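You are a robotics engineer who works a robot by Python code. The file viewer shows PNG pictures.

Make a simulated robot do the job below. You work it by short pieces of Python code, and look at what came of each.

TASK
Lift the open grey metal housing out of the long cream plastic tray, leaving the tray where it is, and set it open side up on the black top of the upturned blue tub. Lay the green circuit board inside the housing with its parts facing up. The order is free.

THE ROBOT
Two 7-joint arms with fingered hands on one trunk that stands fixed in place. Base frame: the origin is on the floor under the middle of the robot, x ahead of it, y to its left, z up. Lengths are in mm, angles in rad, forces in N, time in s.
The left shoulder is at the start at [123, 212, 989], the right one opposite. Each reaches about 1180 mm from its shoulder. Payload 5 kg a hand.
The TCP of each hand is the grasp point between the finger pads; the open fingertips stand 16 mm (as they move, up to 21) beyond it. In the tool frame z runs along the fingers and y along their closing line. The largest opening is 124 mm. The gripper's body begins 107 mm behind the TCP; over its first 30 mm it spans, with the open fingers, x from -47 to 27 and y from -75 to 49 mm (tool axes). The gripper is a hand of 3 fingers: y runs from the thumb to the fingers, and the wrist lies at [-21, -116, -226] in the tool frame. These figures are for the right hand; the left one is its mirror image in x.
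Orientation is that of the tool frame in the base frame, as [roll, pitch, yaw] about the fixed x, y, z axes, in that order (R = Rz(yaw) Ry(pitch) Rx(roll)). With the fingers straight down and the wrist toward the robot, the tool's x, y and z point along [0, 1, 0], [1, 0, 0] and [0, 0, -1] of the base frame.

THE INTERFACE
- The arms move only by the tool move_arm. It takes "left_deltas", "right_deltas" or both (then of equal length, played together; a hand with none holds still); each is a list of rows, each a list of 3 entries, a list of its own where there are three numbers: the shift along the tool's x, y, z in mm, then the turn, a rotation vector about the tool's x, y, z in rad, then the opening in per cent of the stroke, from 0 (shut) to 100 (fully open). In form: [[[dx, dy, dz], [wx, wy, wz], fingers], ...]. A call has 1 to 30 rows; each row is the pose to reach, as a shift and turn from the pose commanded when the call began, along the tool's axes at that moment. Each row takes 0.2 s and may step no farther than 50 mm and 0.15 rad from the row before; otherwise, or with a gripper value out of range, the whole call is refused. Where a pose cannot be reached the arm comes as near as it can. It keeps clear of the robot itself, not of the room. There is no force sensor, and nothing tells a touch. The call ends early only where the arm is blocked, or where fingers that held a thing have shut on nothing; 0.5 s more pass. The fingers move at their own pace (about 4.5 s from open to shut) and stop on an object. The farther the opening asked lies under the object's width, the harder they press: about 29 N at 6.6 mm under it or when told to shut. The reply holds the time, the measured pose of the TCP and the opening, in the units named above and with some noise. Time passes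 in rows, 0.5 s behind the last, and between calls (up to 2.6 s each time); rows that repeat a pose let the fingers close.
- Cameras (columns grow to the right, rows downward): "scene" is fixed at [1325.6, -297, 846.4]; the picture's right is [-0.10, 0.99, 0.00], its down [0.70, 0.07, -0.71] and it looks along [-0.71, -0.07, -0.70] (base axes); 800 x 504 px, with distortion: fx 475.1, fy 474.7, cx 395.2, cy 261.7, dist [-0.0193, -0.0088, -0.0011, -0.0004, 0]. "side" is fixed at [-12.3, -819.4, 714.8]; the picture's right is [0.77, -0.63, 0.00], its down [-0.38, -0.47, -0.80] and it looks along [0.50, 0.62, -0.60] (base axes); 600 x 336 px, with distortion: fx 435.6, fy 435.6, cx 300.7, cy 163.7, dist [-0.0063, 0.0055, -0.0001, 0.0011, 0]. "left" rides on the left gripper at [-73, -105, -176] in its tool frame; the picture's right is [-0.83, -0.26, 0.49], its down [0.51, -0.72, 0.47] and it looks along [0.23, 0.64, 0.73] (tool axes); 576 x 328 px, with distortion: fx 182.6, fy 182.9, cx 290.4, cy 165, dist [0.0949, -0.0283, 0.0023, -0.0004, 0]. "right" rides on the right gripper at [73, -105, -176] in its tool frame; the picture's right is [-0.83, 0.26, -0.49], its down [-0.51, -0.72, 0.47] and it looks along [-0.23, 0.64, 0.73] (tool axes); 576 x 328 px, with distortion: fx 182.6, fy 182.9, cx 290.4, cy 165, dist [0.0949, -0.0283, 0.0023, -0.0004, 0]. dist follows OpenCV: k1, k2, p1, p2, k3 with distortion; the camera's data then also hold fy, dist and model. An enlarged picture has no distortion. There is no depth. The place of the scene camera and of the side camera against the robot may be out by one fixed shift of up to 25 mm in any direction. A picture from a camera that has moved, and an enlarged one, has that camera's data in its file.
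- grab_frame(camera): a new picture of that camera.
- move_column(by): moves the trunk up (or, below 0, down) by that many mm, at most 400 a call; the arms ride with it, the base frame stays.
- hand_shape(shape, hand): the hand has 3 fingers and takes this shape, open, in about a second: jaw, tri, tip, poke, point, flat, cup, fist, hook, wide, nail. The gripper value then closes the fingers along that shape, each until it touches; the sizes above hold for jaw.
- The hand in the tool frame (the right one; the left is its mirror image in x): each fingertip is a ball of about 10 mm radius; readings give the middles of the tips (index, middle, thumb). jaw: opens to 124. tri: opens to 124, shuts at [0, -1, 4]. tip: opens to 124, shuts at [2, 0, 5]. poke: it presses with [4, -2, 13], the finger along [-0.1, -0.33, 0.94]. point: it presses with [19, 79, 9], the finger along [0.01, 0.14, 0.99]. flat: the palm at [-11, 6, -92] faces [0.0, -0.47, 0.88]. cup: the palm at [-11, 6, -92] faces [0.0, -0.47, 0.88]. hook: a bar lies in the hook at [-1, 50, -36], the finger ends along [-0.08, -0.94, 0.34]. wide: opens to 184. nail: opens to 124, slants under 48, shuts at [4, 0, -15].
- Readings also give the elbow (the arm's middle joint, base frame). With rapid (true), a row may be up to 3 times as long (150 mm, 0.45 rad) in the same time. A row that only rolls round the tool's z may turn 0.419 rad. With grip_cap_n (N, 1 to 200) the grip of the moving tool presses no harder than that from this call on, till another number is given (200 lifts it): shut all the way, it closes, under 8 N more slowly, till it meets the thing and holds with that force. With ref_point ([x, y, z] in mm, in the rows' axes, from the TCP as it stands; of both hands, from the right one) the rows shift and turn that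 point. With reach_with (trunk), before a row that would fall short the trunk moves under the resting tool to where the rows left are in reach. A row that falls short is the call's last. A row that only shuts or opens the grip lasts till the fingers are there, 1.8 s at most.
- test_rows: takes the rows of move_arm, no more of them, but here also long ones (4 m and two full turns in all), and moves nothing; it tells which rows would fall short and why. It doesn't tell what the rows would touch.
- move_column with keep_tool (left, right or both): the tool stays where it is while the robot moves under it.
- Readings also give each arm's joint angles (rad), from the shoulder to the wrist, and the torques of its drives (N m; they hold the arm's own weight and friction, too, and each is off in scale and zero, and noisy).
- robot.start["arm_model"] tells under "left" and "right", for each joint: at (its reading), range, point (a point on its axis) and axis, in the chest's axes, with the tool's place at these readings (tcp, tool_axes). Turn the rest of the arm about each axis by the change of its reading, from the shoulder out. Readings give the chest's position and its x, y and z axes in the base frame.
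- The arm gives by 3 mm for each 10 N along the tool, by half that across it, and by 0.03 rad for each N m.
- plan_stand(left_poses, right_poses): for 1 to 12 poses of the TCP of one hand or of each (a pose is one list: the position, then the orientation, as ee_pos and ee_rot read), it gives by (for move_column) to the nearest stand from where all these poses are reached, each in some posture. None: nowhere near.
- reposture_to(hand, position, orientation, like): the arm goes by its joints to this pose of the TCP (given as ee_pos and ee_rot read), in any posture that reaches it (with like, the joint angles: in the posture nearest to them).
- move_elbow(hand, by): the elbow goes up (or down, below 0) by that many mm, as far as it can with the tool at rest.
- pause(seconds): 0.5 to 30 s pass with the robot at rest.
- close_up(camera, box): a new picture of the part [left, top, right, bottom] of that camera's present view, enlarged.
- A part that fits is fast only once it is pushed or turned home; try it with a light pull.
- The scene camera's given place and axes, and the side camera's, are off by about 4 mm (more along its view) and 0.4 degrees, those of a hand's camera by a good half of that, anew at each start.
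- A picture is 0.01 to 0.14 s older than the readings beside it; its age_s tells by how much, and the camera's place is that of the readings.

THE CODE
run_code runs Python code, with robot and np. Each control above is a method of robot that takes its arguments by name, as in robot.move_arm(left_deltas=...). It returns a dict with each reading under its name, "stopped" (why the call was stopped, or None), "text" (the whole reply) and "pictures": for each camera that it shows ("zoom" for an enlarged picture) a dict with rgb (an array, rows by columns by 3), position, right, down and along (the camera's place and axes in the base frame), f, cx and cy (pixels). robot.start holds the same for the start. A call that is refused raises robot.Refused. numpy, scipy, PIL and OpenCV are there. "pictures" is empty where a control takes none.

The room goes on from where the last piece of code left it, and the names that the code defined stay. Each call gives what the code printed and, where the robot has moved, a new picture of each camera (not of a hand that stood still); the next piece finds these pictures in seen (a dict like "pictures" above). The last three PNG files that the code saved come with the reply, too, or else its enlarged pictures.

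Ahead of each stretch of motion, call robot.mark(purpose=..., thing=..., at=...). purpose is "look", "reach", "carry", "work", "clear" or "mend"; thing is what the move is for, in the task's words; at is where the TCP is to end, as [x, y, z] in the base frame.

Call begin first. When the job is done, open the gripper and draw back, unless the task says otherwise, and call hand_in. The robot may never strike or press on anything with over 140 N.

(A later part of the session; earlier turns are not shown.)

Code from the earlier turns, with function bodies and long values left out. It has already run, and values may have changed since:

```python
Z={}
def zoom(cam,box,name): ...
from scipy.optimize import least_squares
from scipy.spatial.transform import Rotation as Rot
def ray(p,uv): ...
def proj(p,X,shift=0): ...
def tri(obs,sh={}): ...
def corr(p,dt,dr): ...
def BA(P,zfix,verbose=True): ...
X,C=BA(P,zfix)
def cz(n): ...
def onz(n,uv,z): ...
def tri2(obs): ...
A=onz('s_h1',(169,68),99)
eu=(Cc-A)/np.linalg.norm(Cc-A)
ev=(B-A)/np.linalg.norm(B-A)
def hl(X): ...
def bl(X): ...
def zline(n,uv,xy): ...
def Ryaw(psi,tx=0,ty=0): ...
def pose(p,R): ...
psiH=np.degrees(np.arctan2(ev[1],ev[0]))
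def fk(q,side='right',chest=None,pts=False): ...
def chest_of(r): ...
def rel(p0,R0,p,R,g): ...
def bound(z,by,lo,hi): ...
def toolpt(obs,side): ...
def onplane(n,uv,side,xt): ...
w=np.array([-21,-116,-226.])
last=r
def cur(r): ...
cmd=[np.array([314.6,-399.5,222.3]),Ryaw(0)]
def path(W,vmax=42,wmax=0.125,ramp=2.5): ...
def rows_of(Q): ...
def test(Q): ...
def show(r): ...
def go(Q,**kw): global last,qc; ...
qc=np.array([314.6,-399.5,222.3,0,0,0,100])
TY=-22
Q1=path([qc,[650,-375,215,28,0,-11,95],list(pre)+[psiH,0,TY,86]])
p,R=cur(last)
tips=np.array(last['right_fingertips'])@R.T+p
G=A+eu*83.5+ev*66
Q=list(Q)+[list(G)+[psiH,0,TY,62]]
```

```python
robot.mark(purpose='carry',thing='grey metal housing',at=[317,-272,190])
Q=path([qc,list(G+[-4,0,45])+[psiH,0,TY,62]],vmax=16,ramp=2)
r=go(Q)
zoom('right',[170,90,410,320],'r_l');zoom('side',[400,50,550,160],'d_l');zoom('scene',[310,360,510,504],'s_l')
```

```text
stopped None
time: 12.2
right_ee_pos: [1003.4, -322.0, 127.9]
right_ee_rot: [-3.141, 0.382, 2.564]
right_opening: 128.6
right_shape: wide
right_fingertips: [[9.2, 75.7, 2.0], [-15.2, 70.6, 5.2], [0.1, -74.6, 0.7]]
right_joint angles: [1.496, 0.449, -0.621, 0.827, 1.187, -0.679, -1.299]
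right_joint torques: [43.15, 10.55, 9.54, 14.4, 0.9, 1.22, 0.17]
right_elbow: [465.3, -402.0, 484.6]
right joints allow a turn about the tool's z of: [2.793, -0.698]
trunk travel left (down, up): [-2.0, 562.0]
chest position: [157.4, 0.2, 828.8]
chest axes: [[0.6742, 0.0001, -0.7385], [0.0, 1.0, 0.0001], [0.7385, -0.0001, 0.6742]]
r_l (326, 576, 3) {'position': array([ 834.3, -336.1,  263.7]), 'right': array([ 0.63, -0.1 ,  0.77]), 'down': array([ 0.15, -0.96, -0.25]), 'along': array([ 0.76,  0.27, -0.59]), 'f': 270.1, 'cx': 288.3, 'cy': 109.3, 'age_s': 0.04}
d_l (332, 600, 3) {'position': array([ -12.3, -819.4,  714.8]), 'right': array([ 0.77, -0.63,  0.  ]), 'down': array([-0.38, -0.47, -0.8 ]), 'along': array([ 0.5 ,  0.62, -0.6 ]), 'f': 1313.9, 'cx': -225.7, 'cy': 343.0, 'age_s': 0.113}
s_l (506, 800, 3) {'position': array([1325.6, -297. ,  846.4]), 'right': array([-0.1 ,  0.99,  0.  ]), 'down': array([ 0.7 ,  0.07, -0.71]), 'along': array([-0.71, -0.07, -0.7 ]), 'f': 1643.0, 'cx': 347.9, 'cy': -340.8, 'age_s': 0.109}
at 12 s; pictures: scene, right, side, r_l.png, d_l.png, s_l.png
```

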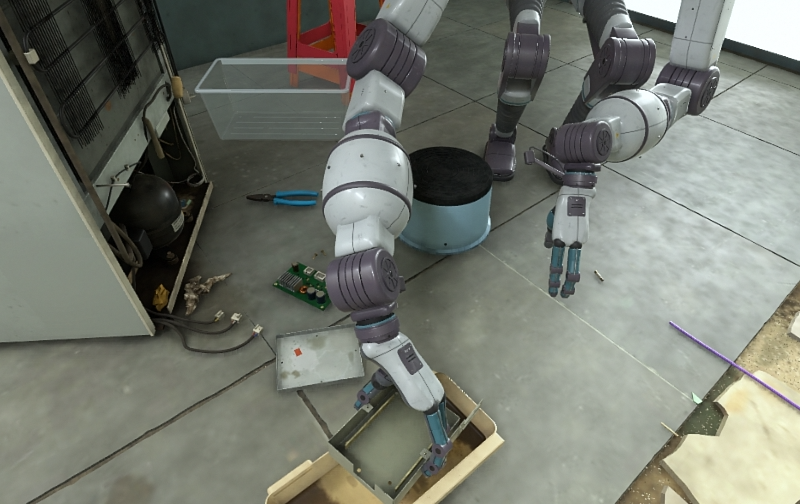

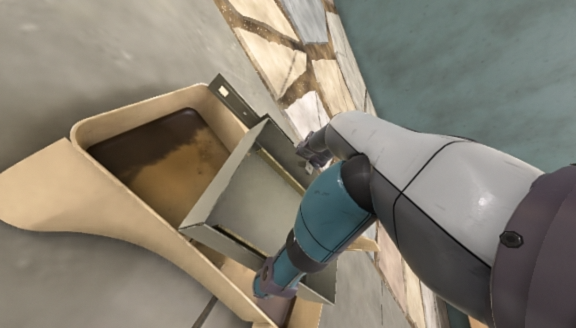

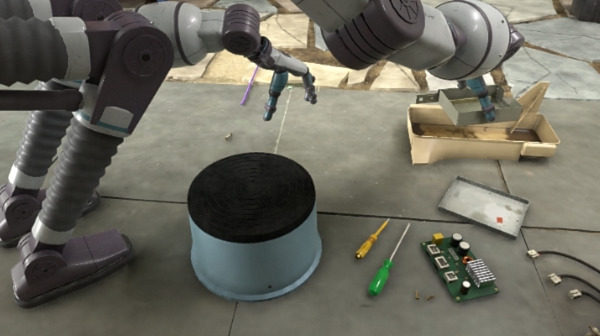

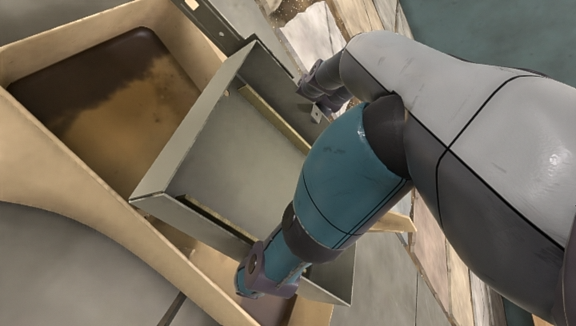

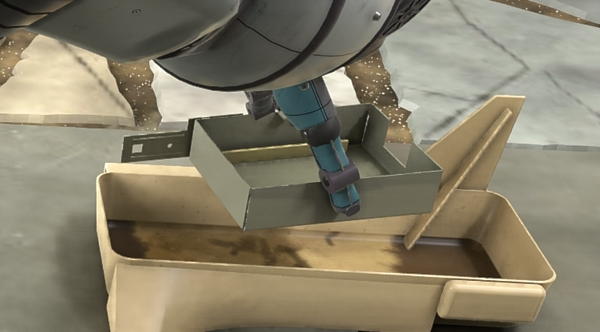

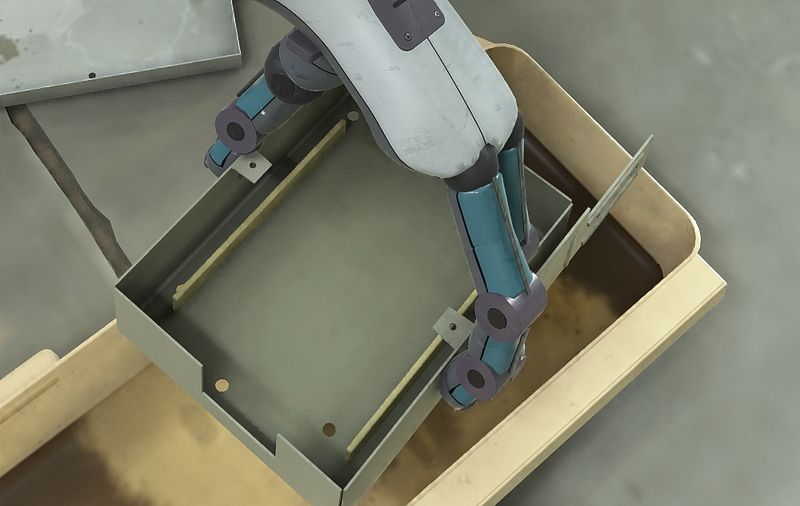

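```python
# housing model, origin at the middle of the rim; x=u (to the notch), y=v (to the bracket)
HM=dict(A=(-82.2,-64.1,0),B=(-82.2,64.1,0),C=(82.2,-64.1,0),D=(82.2,64.1,0),tab1=(0,-57.7,0),tab2=(0,57.7,0),Ab=(-82.2,-64.1,-40),Cb=(82.2,-64.1,-40),Bb=(-82.2,64.1,-40),Db=(82.2,64.1,-40),brk=(-145,71.1,-14.5),n1=(82.2,-12.9,0),n2=(82.2,30,0))
def fitpose(M,obs,p0,yaw0,flat=False,verbose=True):
    def Rof(x):return (Rot.from_euler('z',x[5])*Rot.from_euler('xy',[0,0] if flat else x[3:5])).as_matrix()
    def res(x):
        R=Rof(x);return np.concatenate([proj(cz(n),R@np.array(M[k])+x[:3])[0]-uv for n,o in obs.items() for k,uv in o.items()])
    s=least_squares(res,np.r_[p0,0,0,np.radians(yaw0)],loss='soft_l1',x_scale=[1,1,1,.01,.01,.01])
    if verbose:print(s.x[:3],np.degrees(s.x[3:]),'res',np.linalg.norm(s.fun.reshape(-1,2),axis=1))
    return s.x[:3],Rof(s.x)
hp,hR=fitpose(HM,dict(s_l=dict(B=(572,203),C=(115,287),D=(342,490),tab1=(252.5,165),tab2=(452.5,326.5),brk=(652,135),n1=(200,361),n2=(278,433)),d_l=dict(A=(251,189),B=(196,119),C=(443,168),D=(370,104),Ab=(244,230),brk=(124,135))),[1000,-320,140],-33)
p,R=cur(last);print('in tool',R.T@(hp-p),hp-p)
Q2=path([qc,[900,-335,195,60,0,TY,62],[620,-345,240,76,0,TY,62],[400,-290,240,88,0,TY,62],[318,-271,218,90,0,TY,62]],vmax=36,ramp=4)
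print(Q2);test(Q2)
```

```text
[1000.63 -325.68  140.2 ] [ -1.53  -2.83 -33.58] res [0.95 1.19 0.22 0.16 0.36 0.47 2.92 0.43 1.08 0.43 1.47 2.11 1.24 1.31]
in tool [ -4.3   -4.61 -11.53] [-2.77 -3.68 12.3 ]
[[ 999.11 -322.71  132.69   57.01    0.    -22.     62.  ]
 [ 989.16 -324.28  140.75   57.23    0.    -22.     62.  ]
 [ 972.41 -326.86  153.99   57.65    0.    -22.     62.  ]
 [ 948.12 -330.27  171.45   58.35    0.    -22.     62.  ]
 [ 918.28 -333.59  188.17   59.34    0.    -22.     62.  ]
 [ 885.77 -335.88  199.08   60.56    0.    -22.     62.  ]
 [ 852.57 -337.8   207.9    62.09    0.    -22.     62.  ]
 [ 819.13 -339.54  215.8    63.88    0.    -22.     62.  ]
 [ 785.46 -341.09  222.75   65.85    0.    -22.     62.  ]
 [ 751.6  -342.42  228.7    67.94    0.    -22.     62.  ]
 [ 717.55 -343.52  233.54   70.08    0.    -22.     62.  ]
 [ 683.35 -344.34  237.15   72.23    0.    -22.     62.  ]
 [ 649.02 -344.85  239.37   74.32    0.    -22.     62.  ]
 [ 614.62 -344.93  240.     76.3     0.    -22.     62.  ]
 [ 580.39 -341.72  240.     78.32    0.    -22.     62.  ]
 [ 546.71 -334.72  240.     80.4     0.    -22.     62.  ]
 [ 513.62 -325.31  240.     82.43    0.    -22.     62.  ]
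 [ 480.89 -314.67  240.     84.34    0.    -22.     62.  ]
 [ 448.23 -303.86  240.     86.04    0.    -22.     62.  ]
 [ 415.28 -293.93  240.     87.47    0.    -22.     62.  ]
 [ 381.97 -285.73  238.36   88.55    0.    -22.     62.  ]
 [ 353.61 -279.13  230.82   89.29    0.    -22.     62.  ]
 [ 333.82 -274.59  223.72   89.72    0.    -22.     62.  ]
 [ 321.97 -271.9   219.39   89.94    0.    -22.     62.  ]
 [ 318.   -271.    218.     90.      0.    -22.     62.  ]]
25 every row is in reach
right fingertips at the last pose, as now bent (base frame): [[310.0, -195.0, 213.0], [333.0, -200.0, 219.0], [318.0, -345.0, 217.0]]
at 12 s; pictures: scene, side
```

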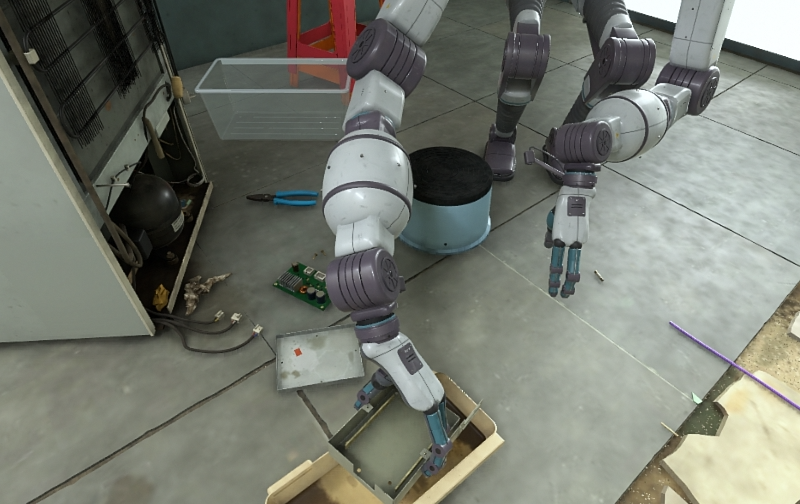

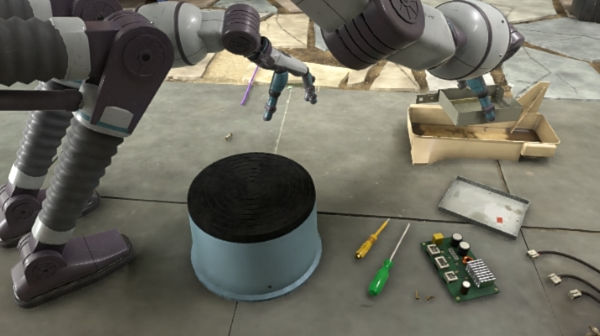

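```python
Q2=path([qc,[900,-335,195,60,-.3,-21.5,62],[620,-345,238,76,-1,-20,62],[400,-290,232,88,-1.5,-19.2,62],[318,-268,212,90,-1.5,-19.2,62]],vmax=36,ramp=4)
r=go(Q2)
zoom('right',[170,90,410,320],'r_t');zoom('side',[160,110,360,260],'d_t');zoom('scene',[380,115,513,215],'s_t')
```

```text
stopped stopped in row 6 (right hand): the held thing left the tool; the commanded pose is now the measured one
time: 13.8
right_ee_pos: [903.7, -335.1, 190.1]
right_ee_rot: [3.14, 0.379, 2.616]
right_opening: 116.1
right_shape: wide
right_fingertips: [[9.4, 66.4, 4.8], [-15.5, 67.2, 3.6], [-0.1, -68.3, 2.5]]
right_joint angles: [1.292, 0.7, -0.616, 1.344, 1.117, -0.754, -1.025]
right_joint torques: [32.56, 16.96, 12.78, 12.19, 0.6, 1.07, 0.13]
right_elbow: [367.6, -503.1, 484.7]
right joints allow a turn about the tool's z of: [1.396, -2.793]
trunk travel left (down, up): [-1.0, 562.0]
chest position: [157.3, 0.2, 828.6]
chest axes: [[0.6744, 0.0, -0.7383], [0.0001, 1.0, 0.0001], [0.7383, -0.0002, 0.6744]]
stopped in row 6 (right hand): the held thing left the tool; the commanded pose is now the measured one
r_t (326, 576, 3) {'position': array([ 736.1, -359.9,  325.6]), 'right': array([ 0.64, -0.07,  0.76]), 'down': array([ 0.2 , -0.95, -0.25]), 'along': array([ 0.74,  0.31, -0.59]), 'f': 270.1, 'cx': 288.3, 'cy': 109.3, 'age_s': 0.046}
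d_t (332, 600, 3) {'position': array([ -12.3, -819.4,  714.8]), 'right': array([ 0.77, -0.63,  0.  ]), 'down': array([-0.38, -0.47, -0.8 ]), 'along': array([ 0.5 ,  0.62, -0.6 ]), 'f': 962.7, 'cx': 390.2, 'cy': 118.7, 'age_s': 0.119}
s_t (506, 800, 3) {'position': array([1325.6, -297. ,  846.4]), 'right': array([-0.1 ,  0.99,  0.  ]), 'down': array([ 0.7 ,  0.07, -0.71]), 'along': array([-0.71, -0.07, -0.7 ]), 'f': 2392.1, 'cx': 140.6, 'cy': 740.8, 'age_s': 0.115}
at 14 s; pictures: scene, right, side, r_t.png, d_t.png, s_t.png
```

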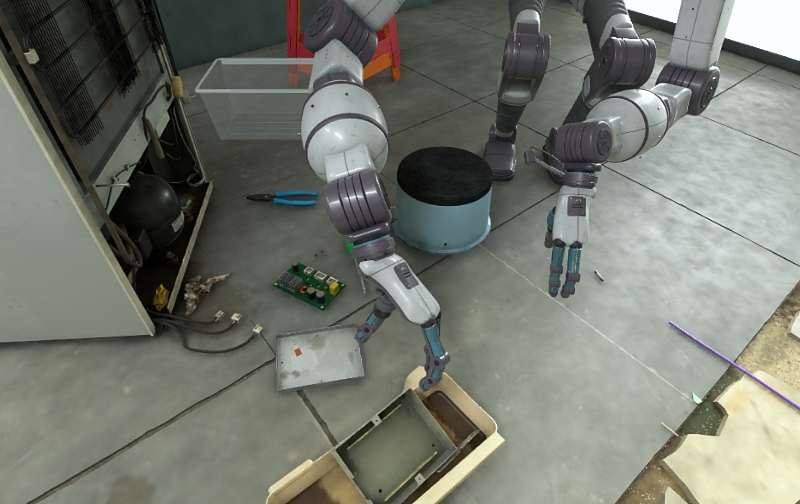

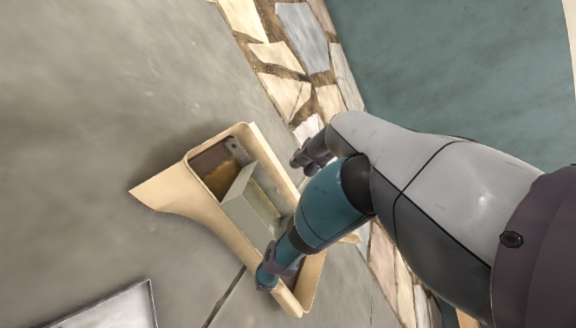

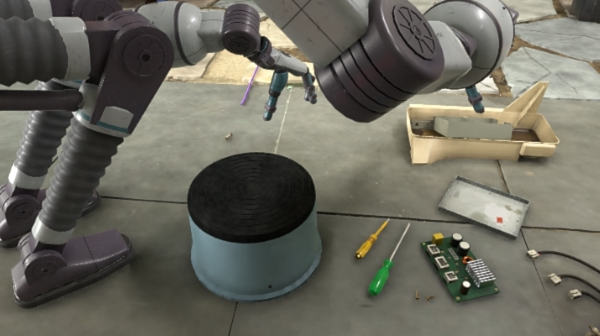

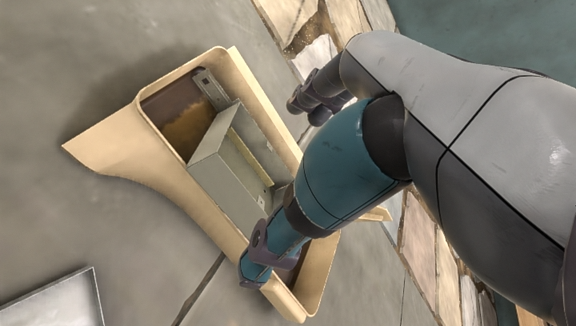

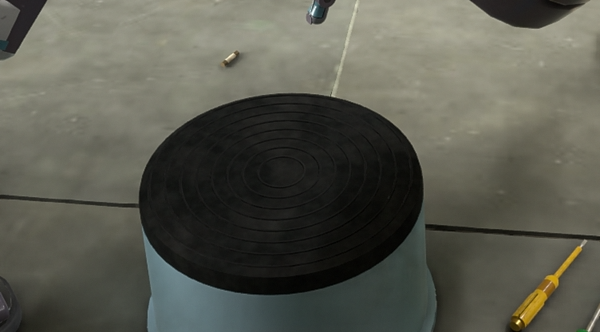

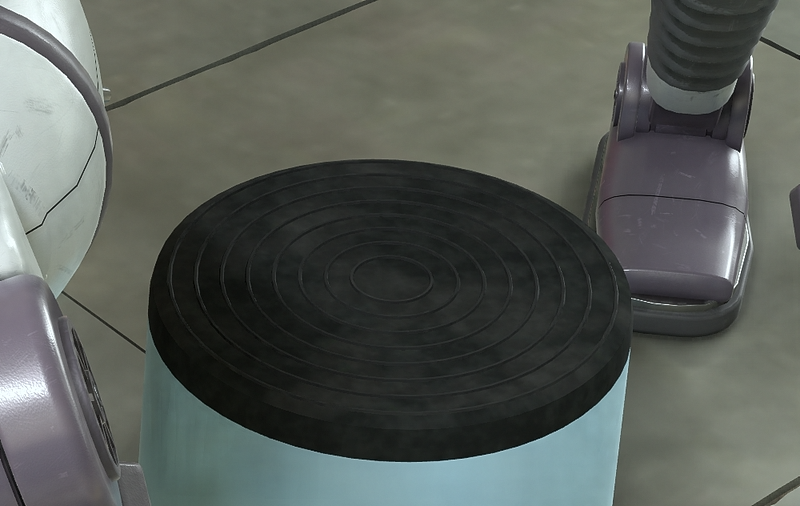

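```python
p,R=cur(last);cmd[0]=p.copy();cmd[1]=R.copy()
def angs(R,g=(60,0,0)):
    s=least_squares(lambda x:Rot.from_matrix(Ryaw(*x).T@R).as_rotvec(),g);return s.x
qc=np.r_[p,angs(R),62];print(qc)
zoom('side',[395,70,570,172],'d_f');zoom('scene',[310,360,510,504],'s_f');zoom('right',[190,110,310,270],'r_f')
```

```text
[ 903.7  -335.1   190.1    59.92   -0.08  -21.72   62.  ]
d_f (332, 600, 3) {'position': array([ -12.3, -819.4,  714.8]), 'right': array([ 0.77, -0.63,  0.  ]), 'down': array([-0.38, -0.47, -0.8 ]), 'along': array([ 0.5 ,  0.62, -0.6 ]), 'f': 1416.7, 'cx': -291.2, 'cy': 304.8, 'age_s': 0.119}
s_f (506, 800, 3) {'position': array([1325.6, -297. ,  846.4]), 'right': array([-0.1 ,  0.99,  0.  ]), 'down': array([ 0.7 ,  0.07, -0.71]), 'along': array([-0.71, -0.07, -0.7 ]), 'f': 1643.0, 'cx': 347.9, 'cy': -340.8, 'age_s': 0.115}
r_f (326, 576, 3) {'position': array([ 736.1, -359.9,  325.6]), 'right': array([ 0.64, -0.07,  0.76]), 'down': array([ 0.2 , -0.95, -0.25]), 'along': array([ 0.74,  0.31, -0.59]), 'f': 381.5, 'cx': 369.6, 'cy': 113.9, 'age_s': 0.046}
at 14 s; pictures: d_f.png, s_f.png, r_f.png
```

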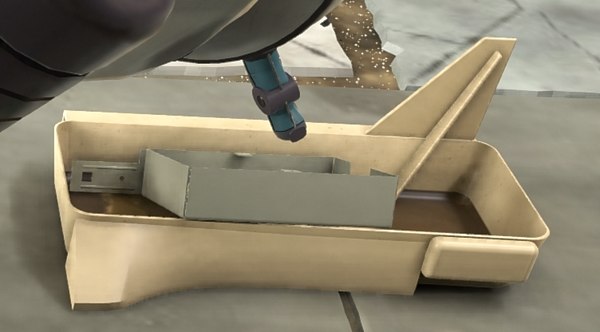

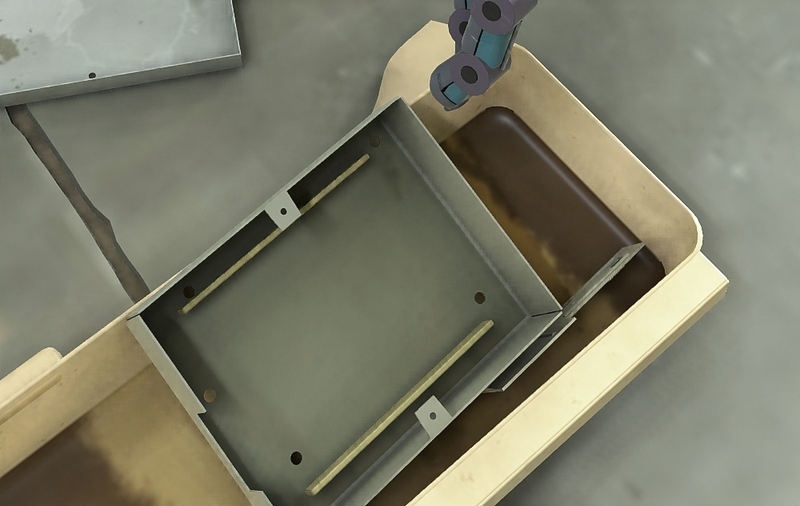

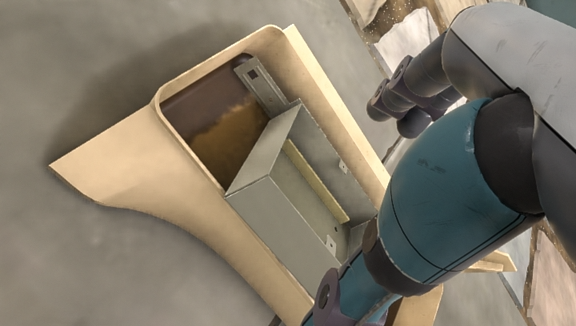

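```python
zoom('side',[420,95,525,150],'d_f2');zoom('scene',[325,420,458,504],'s_f2');zoom('left',[295,0,425,90],'l_f')
```

```text
d_f2 (332, 600, 3) {'position': array([ -12.3, -819.4,  714.8]), 'right': array([ 0.77, -0.63,  0.  ]), 'down': array([-0.38, -0.47, -0.8 ]), 'along': array([ 0.5 ,  0.62, -0.6 ]), 'f': 2491.3, 'cx': -682.3, 'cy': 401.5, 'age_s': 0.119}
s_f2 (506, 800, 3) {'position': array([1325.6, -297. ,  846.4]), 'right': array([-0.1 ,  0.99,  0.  ]), 'down': array([ 0.7 ,  0.07, -0.71]), 'along': array([-0.71, -0.07, -0.7 ]), 'f': 2810.4, 'cx': 421.7, 'cy': -940.7, 'age_s': 0.115}
l_f (326, 576, 3) {'position': array([ 495.3, -105.7,  305.7]), 'right': array([-0.26, -0.83, -0.49]), 'down': array([-0.72,  0.51, -0.47]), 'along': array([ 0.64,  0.23, -0.73]), 'f': 698.2, 'cx': 33.7, 'cy': 600.6, 'age_s': 0.024}
at 14 s; pictures: d_f2.png, s_f2.png, l_f.png
```

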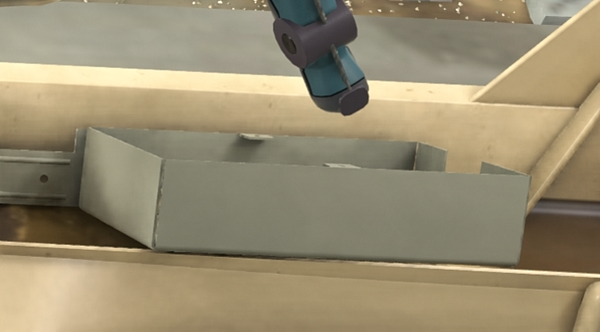

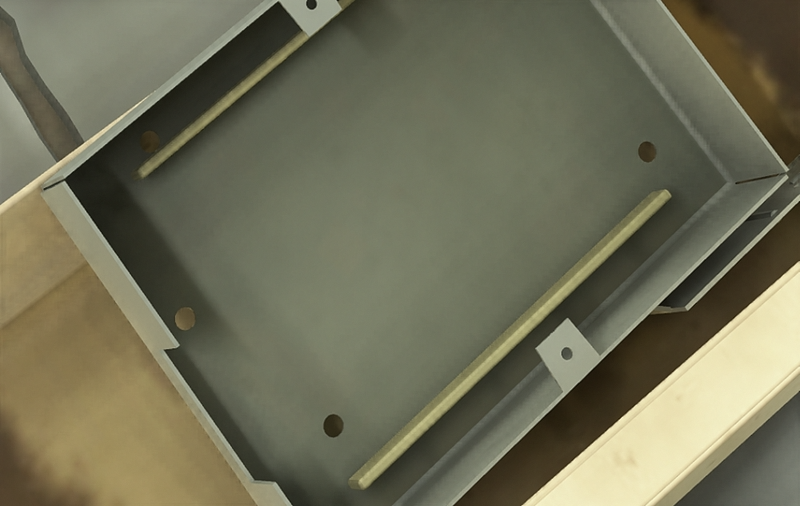

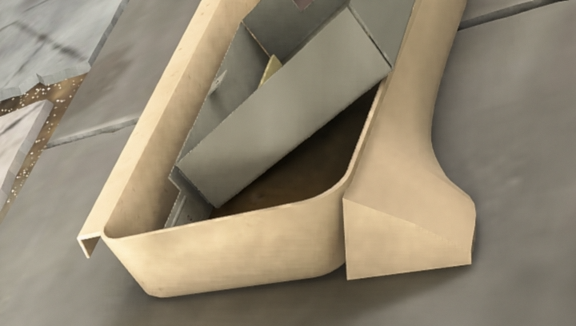

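```python
hp,hR=fitpose(HM,dict(s_f=dict(A=(401,98),B=(561,310),C=(140,315),tab1=(283.5,211),tab2=(433,415.5),brk=(644,243),n1=(206,411)),
 d_f2=dict(A=(163,159),B=(90,127),C=(530,175),D=(417,142),Ab=(153,248),Cb=(519,265)),r_f=dict(A=(269,175),B=(300,104),Ab=(225,196),tab2=(343,166),tab1=(331,243))),[1000,-320,80],-45)
print(hR)
for k in HM:print(k,hR@np.array(HM[k])+hp)
for k,o in dict(rimA=dict(s_f=(699,254),l_f=(104,231)),fl=dict(s_f=(728,281),l_f=(78,237),d_f=(63,111),r_f=(296,23)),finb=dict(d_f=(365,133),r_tray=(337,111))).items():print(k,tri2(o))
for uv in [(180,270),(128,315)]:print('near rim',onz('s_f',uv,58),hR.T@(onz('s_f',uv,58)-hp))
for uv in [(699,254),(408,505)]:print('far rim',onz('s_f',uv,58),hR.T@(onz('s_f',uv,58)-hp))
# mass estimate from the torque change
T,RT,pts,axs=fk([1.496, 0.449, -0.621, 0.827, 1.187, -0.679, -1.299],'right',chest_of(last),True)
print([round(float(np.cross(a,(T-p)/1000)@[0,0,9.81]),2) for p,a in zip(pts,axs)])
```

```text
[1000.36 -321.83   69.48] [-24.69   1.18 -41.97] res [2.01 0.6  1.76 0.89 0.71 1.49 1.25 1.66 2.58 0.99 0.4  0.44 2.91 3.27 3.2  1.8  1.85 1.5 ]
[[ 0.74  0.6   0.29]
 [-0.67  0.68  0.3 ]
 [-0.02 -0.42  0.91]]
A [ 900.72 -310.55   97.94]
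B [ 977.79 -223.2    44.41]
C [1022.93 -420.46   94.56]
D [1100.01 -333.11   41.02]
tab1 [ 965.68 -361.14   93.58]
tab2 [1035.05 -282.52   45.39]
Ab [ 888.99 -322.47   61.61]
Cb [1011.2  -432.38   58.22]
Bb [ 966.07 -235.12    8.08]
Db [1088.28 -345.03    4.69]
brk [ 931.07 -180.77   29.61]
n1 [1053.71 -385.57   73.18]
n2 [1079.5  -356.35   55.26]
rimA (array([ 947.67, -157.98,   56.83]), array([1.14, 1.14]))
fl (array([ 960.02, -143.62,   56.27]), array([0.32, 1.31, 2.25, 1.32]))
finb (array([1117.31, -345.61,   66.92]), array([1.82, 1.82]))
near rim [ 983.19 -410.74   58.  ] [ 46.91 -66.11 -41.97]
near rim [1007.9  -431.66   58.  ] [ 79.27 -65.51 -40.96]
far rim [ 948.39 -157.05   58.  ] [-148.56   85.82   23.44]
far rim [1079.22 -291.12   58.  ] [38.33 73.12 21.84]
[8.16, 0.86, 2.94, 4.05, 0.47, 1.02, -0.04]
at 14 s; pictures: none, as the robot has not moved
```

```python
u_,v_,w_=hR.T
def Rx(a):return Rot.from_euler('x',a,degrees=True).as_matrix()
def Ry(a):return Rot.from_euler('y',a,degrees=True).as_matrix()
def Rz(a):return Rot.from_euler('z',a,degrees=True).as_matrix()
RH=np.array([v_,u_,-w_]).T
sh=np.array([171,-212,814.])
G2=hp+hR@np.array([-81.7,7,-19])
for dl in (0,5,10,-5,-10):
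    R=RH@Ry(dl)@Rx(-15);print(dl,R[:,2],angs(R,(-40,0,0)),np.linalg.norm(G2+R@w-sh))
Rg2=RH@Ry(4)@Rx(-15);a2=angs(Rg2,(-40,0,0));pre2=G2+w_*55
print(G2,pre2,a2)
Q3=path([list(qc[:6])+[100],list(pre2+[-5,-15,45])+list(a2*.7+qc[3:6]*.3)+[52],list(pre2)+list(a2)+[30]])
print(Q3);test(list(Q3)+[list(G2)+list(a2)+[30]])
```

```text
0 [-0.09 -0.46 -0.88] [-35.61 -12.43 -25.31] 901.4311020262793
5 [-0.04 -0.4  -0.91] [-36.83 -12.93 -20.22] 889.2841747596897
10 [ 0.01 -0.34 -0.94] [-38.1  -13.32 -15.1 ] 877.990241303085
-5 [-0.14 -0.52 -0.84] [-34.44 -11.82 -30.39] 914.3065049582219
-10 [-0.19 -0.57 -0.8 ] [-33.33 -11.12 -35.44] 927.7841774997722
[ 938.27 -268.1    50.98] [ 954.39 -251.71  100.95] [-36.59 -12.84 -21.24]
[[ 905.15 -333.18  190.04   58.5    -0.27  -21.71   99.04]
 [ 909.4  -327.55  189.53   54.25   -0.83  -21.69   96.14]
 [ 916.12 -318.58  187.67   47.15   -1.77  -21.65   91.27]
 [ 922.36 -310.11  184.68   40.06   -2.71  -21.62   86.34]
 [ 928.09 -302.15  180.68   32.97   -3.65  -21.58   81.36]
 [ 933.27 -294.71  175.85   25.87   -4.58  -21.55   76.33]
 [ 937.87 -287.79  170.3    18.78   -5.52  -21.51   71.25]
 [ 941.87 -281.4   164.2    11.68   -6.46  -21.48   66.13]
 [ 945.22 -275.54  157.69    4.58   -7.4   -21.44   60.97]
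 [ 947.9  -270.22  150.92   -2.51   -8.33  -21.41   55.77]
 [ 949.89 -265.43  143.91   -9.61   -9.27  -21.37   50.54]
 [ 951.61 -261.13  134.86  -16.71  -10.21  -21.34   45.23]
 [ 953.05 -257.3   123.72  -23.81  -11.15  -21.3    39.84]
 [ 954.04 -253.98  111.29  -30.91  -12.09  -21.27   34.39]
 [ 954.35 -252.25  103.54  -35.17  -12.65  -21.24   31.1 ]
 [ 954.39 -251.71  100.95  -36.59  -12.84  -21.24   30.  ]]
17 every row is in reach
right fingertips at the last pose, as now bent (base frame): [[996.0, -303.0, 59.0], [982.0, -320.0, 69.0], [884.0, -230.0, 34.0]]
at 14 s; pictures: scene, side
```

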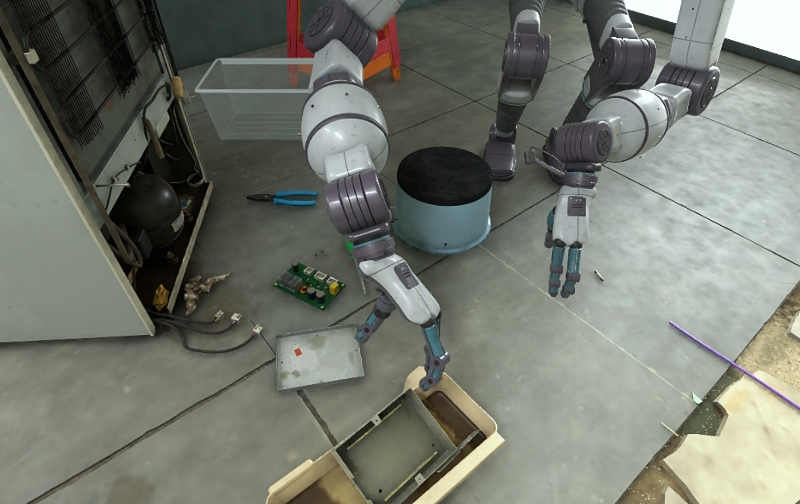

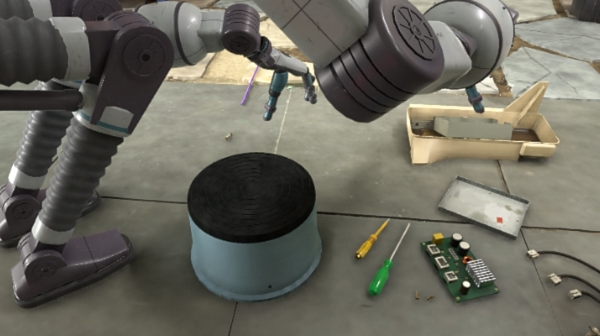

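```python
robot.mark(purpose='mend',thing='grey metal housing',at=[float(a) for a in G2])
r=robot.hand_shape(shape='jaw',hand='right')
Q3[:,6]=28
r=go(Q3)
zoom('right',[200,120,360,270],'r_p');zoom('scene',[350,330,540,480],'s_p');zoom('left',[280,0,430,100],'l_p')
```

```text
stopped None
time: 18.4
right_ee_pos: [954.4, -252.8, 101.4]
right_ee_rot: [2.899, 0.362, 0.849]
right_opening: 33.9
right_shape: jaw
right_fingertips: [[8.5, 26.8, 5.2], [-15.7, 26.8, 4.6], [-0.5, -28.1, 3.7]]
right_joint angles: [1.389, 0.023, -0.384, 0.808, -0.756, -1.19, 1.134]
right_joint torques: [39.14, -2.98, 1.54, 16.0, -1.44, 0.18, 0.19]
right_elbow: [453.7, -207.5, 428.3]
right joints allow a turn about the tool's z of: [0.349, -2.094]
trunk travel left (down, up): [-1.0, 562.0]
chest position: [157.1, 0.3, 828.6]
chest axes: [[0.6747, 0.0001, -0.7381], [-0.0001, 1.0, 0.0001], [0.7381, 0.0, 0.6747]]
r_p (326, 576, 3) {'position': array([926.3, -69.2, 212.2]), 'right': array([-0.29, -0.53,  0.8 ]), 'down': array([-0.9 , -0.13, -0.41]), 'along': array([ 0.32, -0.84, -0.44]), 'f': 407.0, 'cx': 310.0, 'cy': 99.7, 'age_s': 0.04}
s_p (506, 800, 3) {'position': array([1325.6, -297. ,  846.4]), 'right': array([-0.1 ,  0.99,  0.  ]), 'down': array([ 0.7 ,  0.07, -0.71]), 'along': array([-0.71, -0.07, -0.7 ]), 'f': 1580.7, 'cx': 232.5, 'cy': -227.9, 'age_s': 0.11}
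l_p (326, 576, 3) {'position': array([ 495.2, -105.7,  305.9]), 'right': array([-0.26, -0.83, -0.49]), 'down': array([-0.72,  0.51, -0.47]), 'along': array([ 0.64,  0.23, -0.73]), 'f': 628.6, 'cx': 76.1, 'cy': 540.4, 'age_s': 0.052}
at 18 s; pictures: scene, right, side, r_p.png, s_p.png, l_p.png
```

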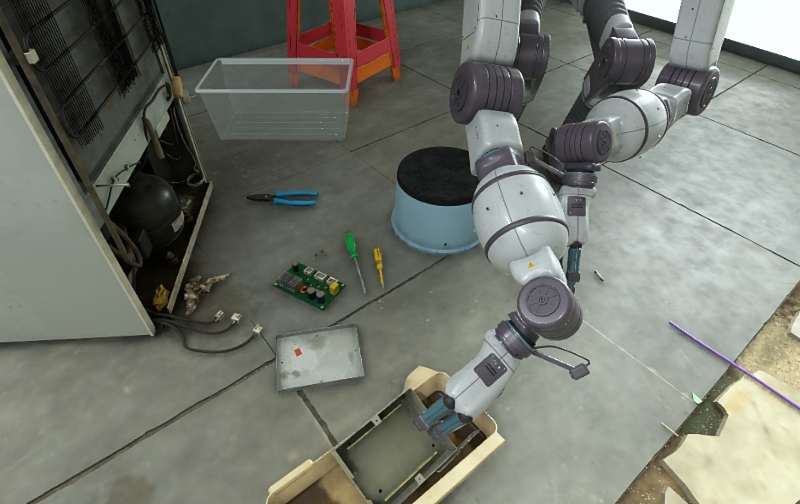

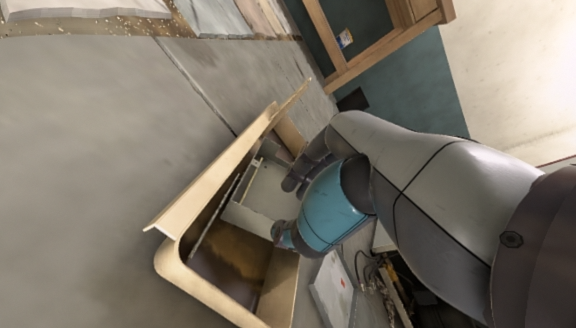

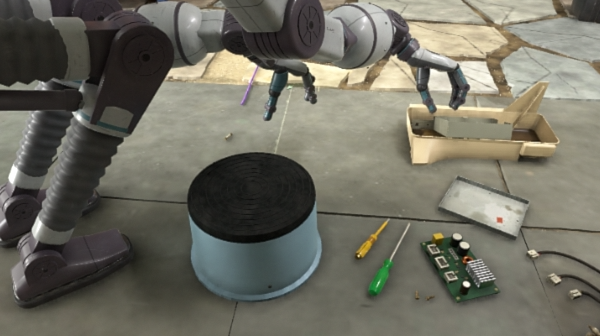

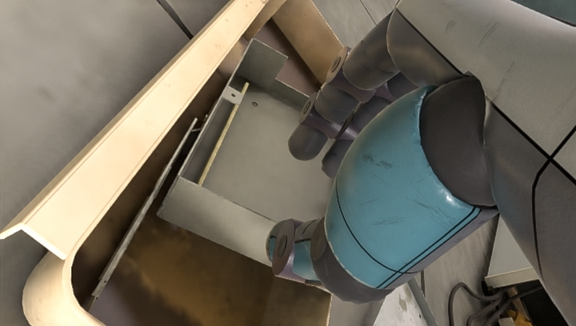

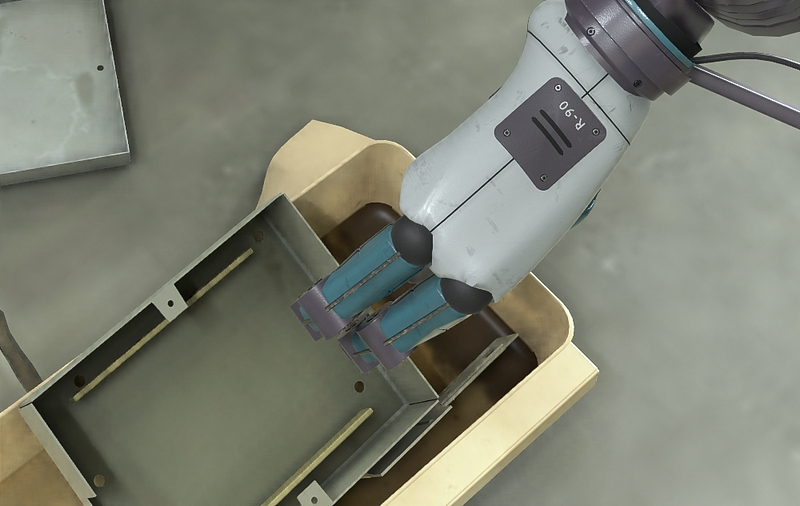

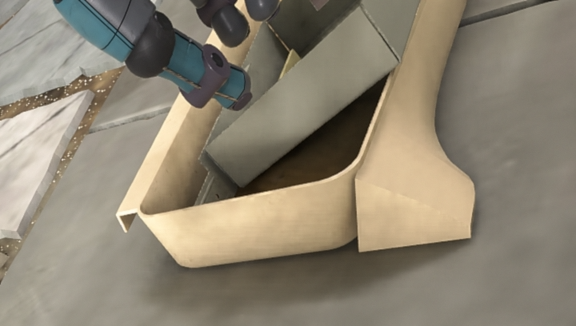

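```python
zoom('side',[395,40,495,135],'d_p')
hp2,hR2=fitpose(HM,dict(s_f=dict(A=(401,98),B=(561,310),C=(140,315),tab1=(283.5,211),tab2=(433,415.5),brk=(644,243),n1=(206,411)),
 d_f2=dict(A=(163,159),B=(90,127),C=(530,175),D=(417,142),Ab=(153,248),Cb=(519,265)),r_p=dict(B=(178,176),Bb=(157,214),tab2=(232,95),D=(253,39))),[1000,-320,80],-45)
p,R=cur(last);Pp=(p,R)
tips=np.array(last['right_fingertips'])@R.T+p
print((tips-hp2)@hR2,proj(cz('d_p'),tips))
```

```text
d_p (332, 600, 3) {'position': array([ -12.3, -819.4,  714.8]), 'right': array([ 0.77, -0.63,  0.  ]), 'down': array([-0.38, -0.47, -0.8 ]), 'along': array([ 0.5 ,  0.62, -0.6 ]), 'f': 1521.9, 'cx': -204.0, 'cy': 432.2, 'age_s': 0.113}
[1000.89 -321.49   69.63] [-24.55   1.24 -42.11] res [0.82 2.28 1.53 1.65 2.05 1.   0.57 0.6  1.71 0.95 1.05 1.39 3.47 5.9  5.91 4.86 2.83]
[[ -54.04   13.99   38.16]
 [ -54.08  -10.19   37.14]
 [-107.34    5.63   24.51]] [[324.89 225.02]
 [334.13 229.17]
 [257.6  240.52]]
at 18 s; pictures: d_p.png
```

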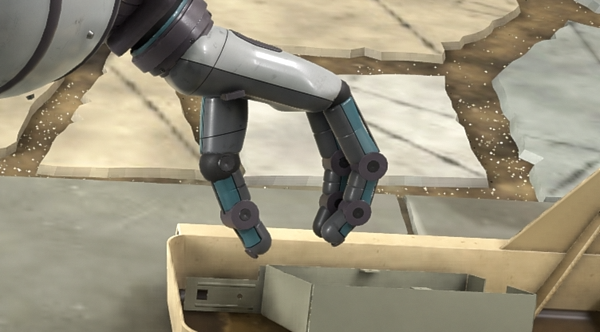

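```python
def onpl(n,uv,xt,P_):
    p,R=P_;o,d=ray(cz(n),uv);o=R.T@(o-p);d=R.T@d;return o+d*(xt-o[0])/d[0]
for k,(uv,xt) in dict(ttip=((257,242),0),tip_=((240,215),0),tmcp=((219,166),2),mtip=((335,230),-16),mdip=((358,213),-28),mpip=((373,167),-29),itip=((324,225),8.5),idip=((331,203),9),ipip=((341,164),-3)).items():print(k,onpl('d_p',uv,xt,Pp))
for k,uv in dict(B=(178,176),Bb=(157,214),tab2=(232,95),D=(253,39)).items():print(k,uv,proj(cz('r_p'),hp+hR@HM[k]),proj(Z['r_p'],hp+hR@HM[k]))
print(proj(cz('r_p'),tips),proj(cz('l_p'),tips))
```

```text
ttip [  0.   -28.63   4.86]
tip_ [  0.   -38.39 -19.15]
tmcp [  2.   -48.08 -60.12]
mtip [-16.    27.25   5.31]
mdip [-28.    42.54  -6.49]
mpip [-29.    57.52 -38.8 ]
itip [ 8.5  26.1   5.02]
idip [  9.    33.81 -10.88]
ipip [ -3.    41.9  -41.57]
B (178, 176) [[183.21 181.18]] [[184.56 179.35]]
Bb (157, 214) [[161.82 219.64]] [[163.3  217.68]]
tab2 (232, 95) [[235.96  99.17]] [[236.54  98.  ]]
D (253, 39) [[255.31  41.41]] [[255.58  40.54]]
[[305.51 142.72]
 [341.   162.65]
 [291.79 241.08]] [[230.32  34.08]
 [258.87   5.42]
 [230.32  91.25]]
at 18 s; pictures: none, as the robot has not moved
```

```python
Rg2=RH@Ry(3)@Rx(-25);a2=angs(Rg2,(-40,0,0))
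G2=hp+hR@np.array([-83,9,-22.5]);print(G2,a2)
Q=path([qc,list(G2)+list(a2)+[24]],vmax=18,ramp=2)
Q=list(Q)+[list(G2)+list(a2)+[0]]
t=test(Q)
if 'every row' in t['text']:
    r=go(Q)
    zoom('right',[200,120,360,270],'r_g2');zoom('scene',[330,350,530,504],'s_g2');zoom('side',[400,60,540,160],'d_g2')
```

```text
[ 937.48 -266.91   47.  ] [-32.27 -21.96 -23.47]
7 every row is in reach
right fingertips at the last pose, as now bent (base frame): [[963.0, -277.0, 51.0], [950.0, -294.0, 60.0], [916.0, -255.0, 35.0]]
stopped None
time: 21.8
right_ee_pos: [937.6, -267.4, 47.4]
right_ee_rot: [2.731, 0.378, 0.85]
right_opening: 0.0
right_shape: jaw
right_fingertips: [[5.5, 5.2, 3.5], [-17.5, 6.0, 4.1], [-0.9, -12.1, 2.6]]
right_joint angles: [1.365, 0.031, -0.49, 0.658, -0.944, -1.086, 1.398]
right_joint torques: [37.01, -0.82, 2.17, 14.29, -1.58, -0.64, 0.2]
right_elbow: [443.3, -207.5, 418.0]
right joints allow a turn about the tool's z of: [0.175, -2.094]
trunk travel left (down, up): [-1.0, 562.0]
chest position: [157.2, 0.3, 828.5]
chest axes: [[0.6746, 0.0, -0.7382], [0.0, 1.0, 0.0], [0.7382, 0.0, 0.6746]]
r_g2 (326, 576, 3) {'position': array([887. , -74.2, 131.1]), 'right': array([-0.34, -0.45,  0.82]), 'down': array([-0.84, -0.24, -0.48]), 'along': array([ 0.42, -0.86, -0.3 ]), 'f': 407.0, 'cx': 310.0, 'cy': 99.7, 'age_s': 0.031}
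s_g2 (506, 800, 3) {'position': array([1325.6, -297. ,  846.4]), 'right': array([-0.1 ,  0.99,  0.  ]), 'down': array([ 0.7 ,  0.07, -0.71]), 'along': array([-0.71, -0.07, -0.7 ]), 'f': 1535.6, 'cx': 285.9, 'cy': -286.1, 'age_s': 0.101}
d_g2 (332, 600, 3) {'position': array([ -12.3, -819.4,  714.8]), 'right': array([ 0.77, -0.63,  0.  ]), 'down': array([-0.38, -0.47, -0.8 ]), 'along': array([ 0.5 ,  0.62, -0.6 ]), 'f': 1445.3, 'cx': -261.6, 'cy': 344.1, 'age_s': 0.104}
at 22 s; pictures: scene, right, side, r_g2.png, s_g2.png, d_g2.png
```

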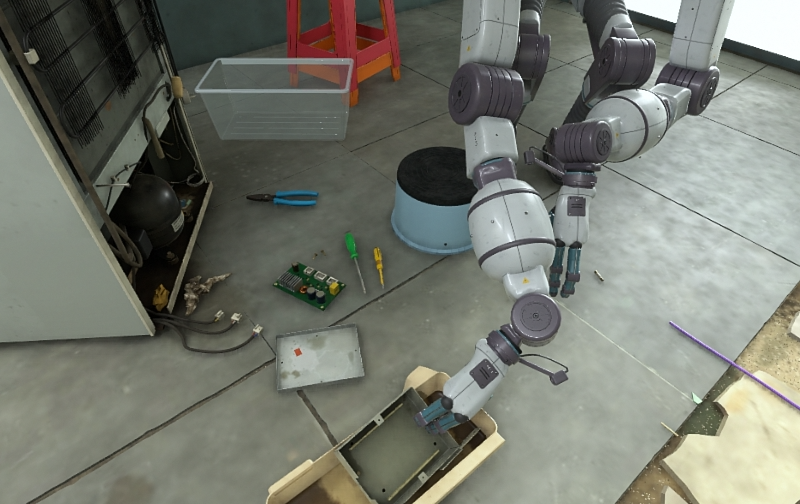

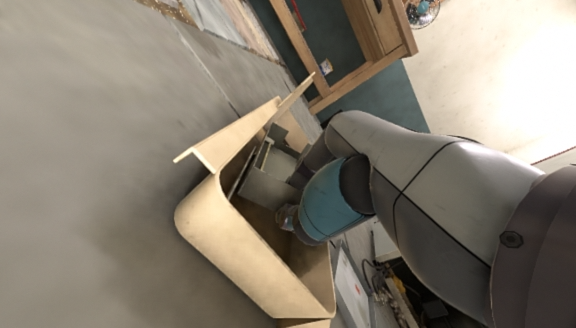

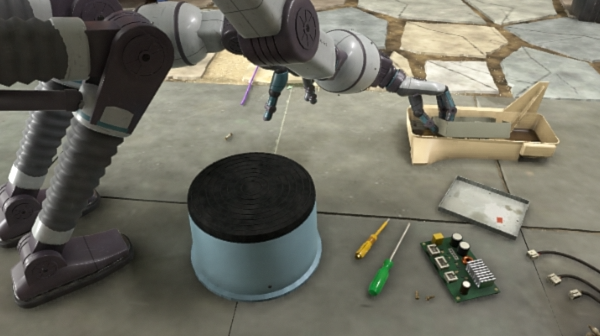

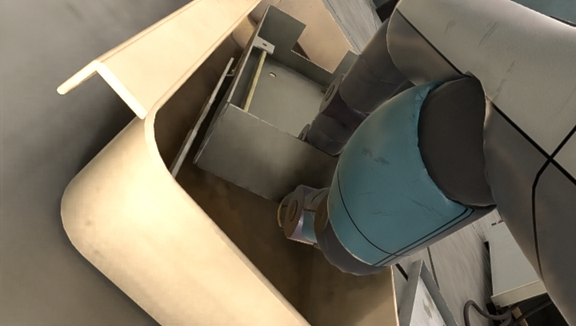

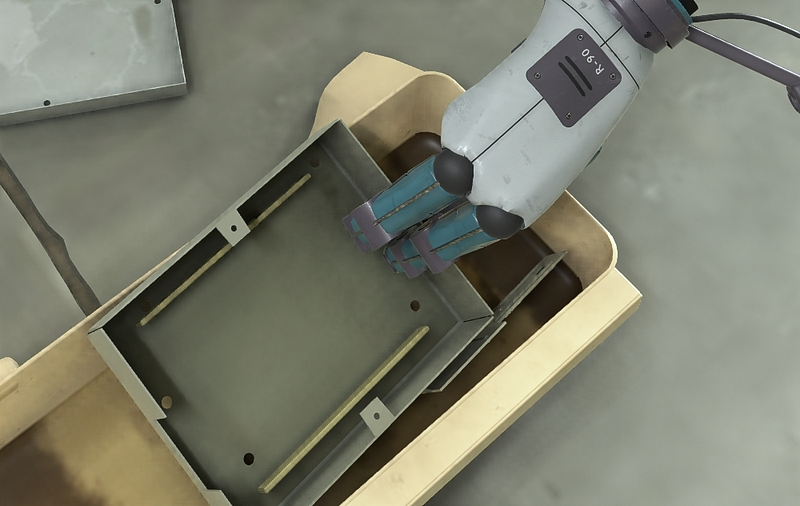

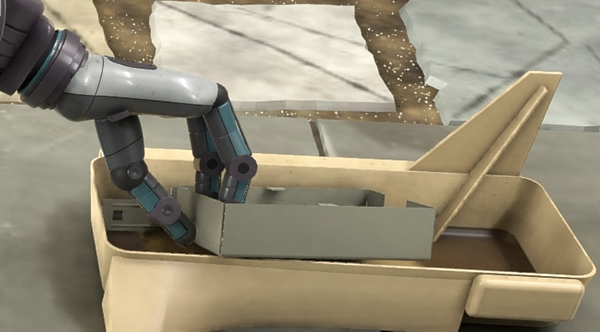

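```python
Pg2=cur(last)
robot.mark(purpose='carry',thing='grey metal housing',at=[280,-340,182])
def rollu(deg,R):return Rot.from_rotvec(u_*np.radians(deg)).as_matrix()@R
a3=angs(rollu(8,Rg2),a2)
Q=path([qc,list(G2+[-2,0,38])+list(a3)+[0]],vmax=10,ramp=2)
r=go(Q)
zoom('right',[200,120,360,270],'r_l2');zoom('scene',[330,350,530,504],'s_l2');zoom('side',[400,60,540,160],'d_l2')
```

```text
stopped None
time: 23.3
right_ee_pos: [935.3, -268.1, 83.9]
right_ee_rot: [2.735, 0.238, 0.851]
right_opening: 0.0
right_shape: jaw
right_fingertips: [[5.7, 5.8, 4.7], [-14.8, 7.0, 4.7], [-1.2, -10.9, 1.8]]
right_joint angles: [1.255, 0.093, -0.436, 0.949, -0.871, -1.091, 1.337]
right_joint torques: [37.25, -0.78, 2.89, 17.13, -2.2, 0.0, 0.22]
right_elbow: [398.6, -238.9, 392.4]
right joints allow a turn about the tool's z of: [0.698, -2.618]
trunk travel left (down, up): [-1.0, 562.0]
chest position: [157.5, 0.2, 828.5]
chest axes: [[0.6743, 0.0001, -0.7384], [0.0, 1.0, 0.0001], [0.7384, -0.0001, 0.6743]]
r_l2 (326, 576, 3) {'position': array([876.1, -84.4, 184.4]), 'right': array([-0.41, -0.54,  0.74]), 'down': array([-0.79, -0.18, -0.58]), 'along': array([ 0.45, -0.82, -0.35]), 'f': 407.0, 'cx': 310.0, 'cy': 99.7, 'age_s': 0.044}
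s_l2 (506, 800, 3) {'position': array([1325.6, -297. ,  846.4]), 'right': array([-0.1 ,  0.99,  0.  ]), 'down': array([ 0.7 ,  0.07, -0.71]), 'along': array([-0.71, -0.07, -0.7 ]), 'f': 1535.6, 'cx': 285.9, 'cy': -286.1, 'age_s': 0.113}
d_l2 (332, 600, 3) {'position': array([ -12.3, -819.4,  714.8]), 'right': array([ 0.77, -0.63,  0.  ]), 'down': array([-0.38, -0.47, -0.8 ]), 'along': array([ 0.5 ,  0.62, -0.6 ]), 'f': 1445.3, 'cx': -261.6, 'cy': 344.1, 'age_s': 0.117}
at 23 s; pictures: scene, right, side, r_l2.png, s_l2.png, d_l2.png
```

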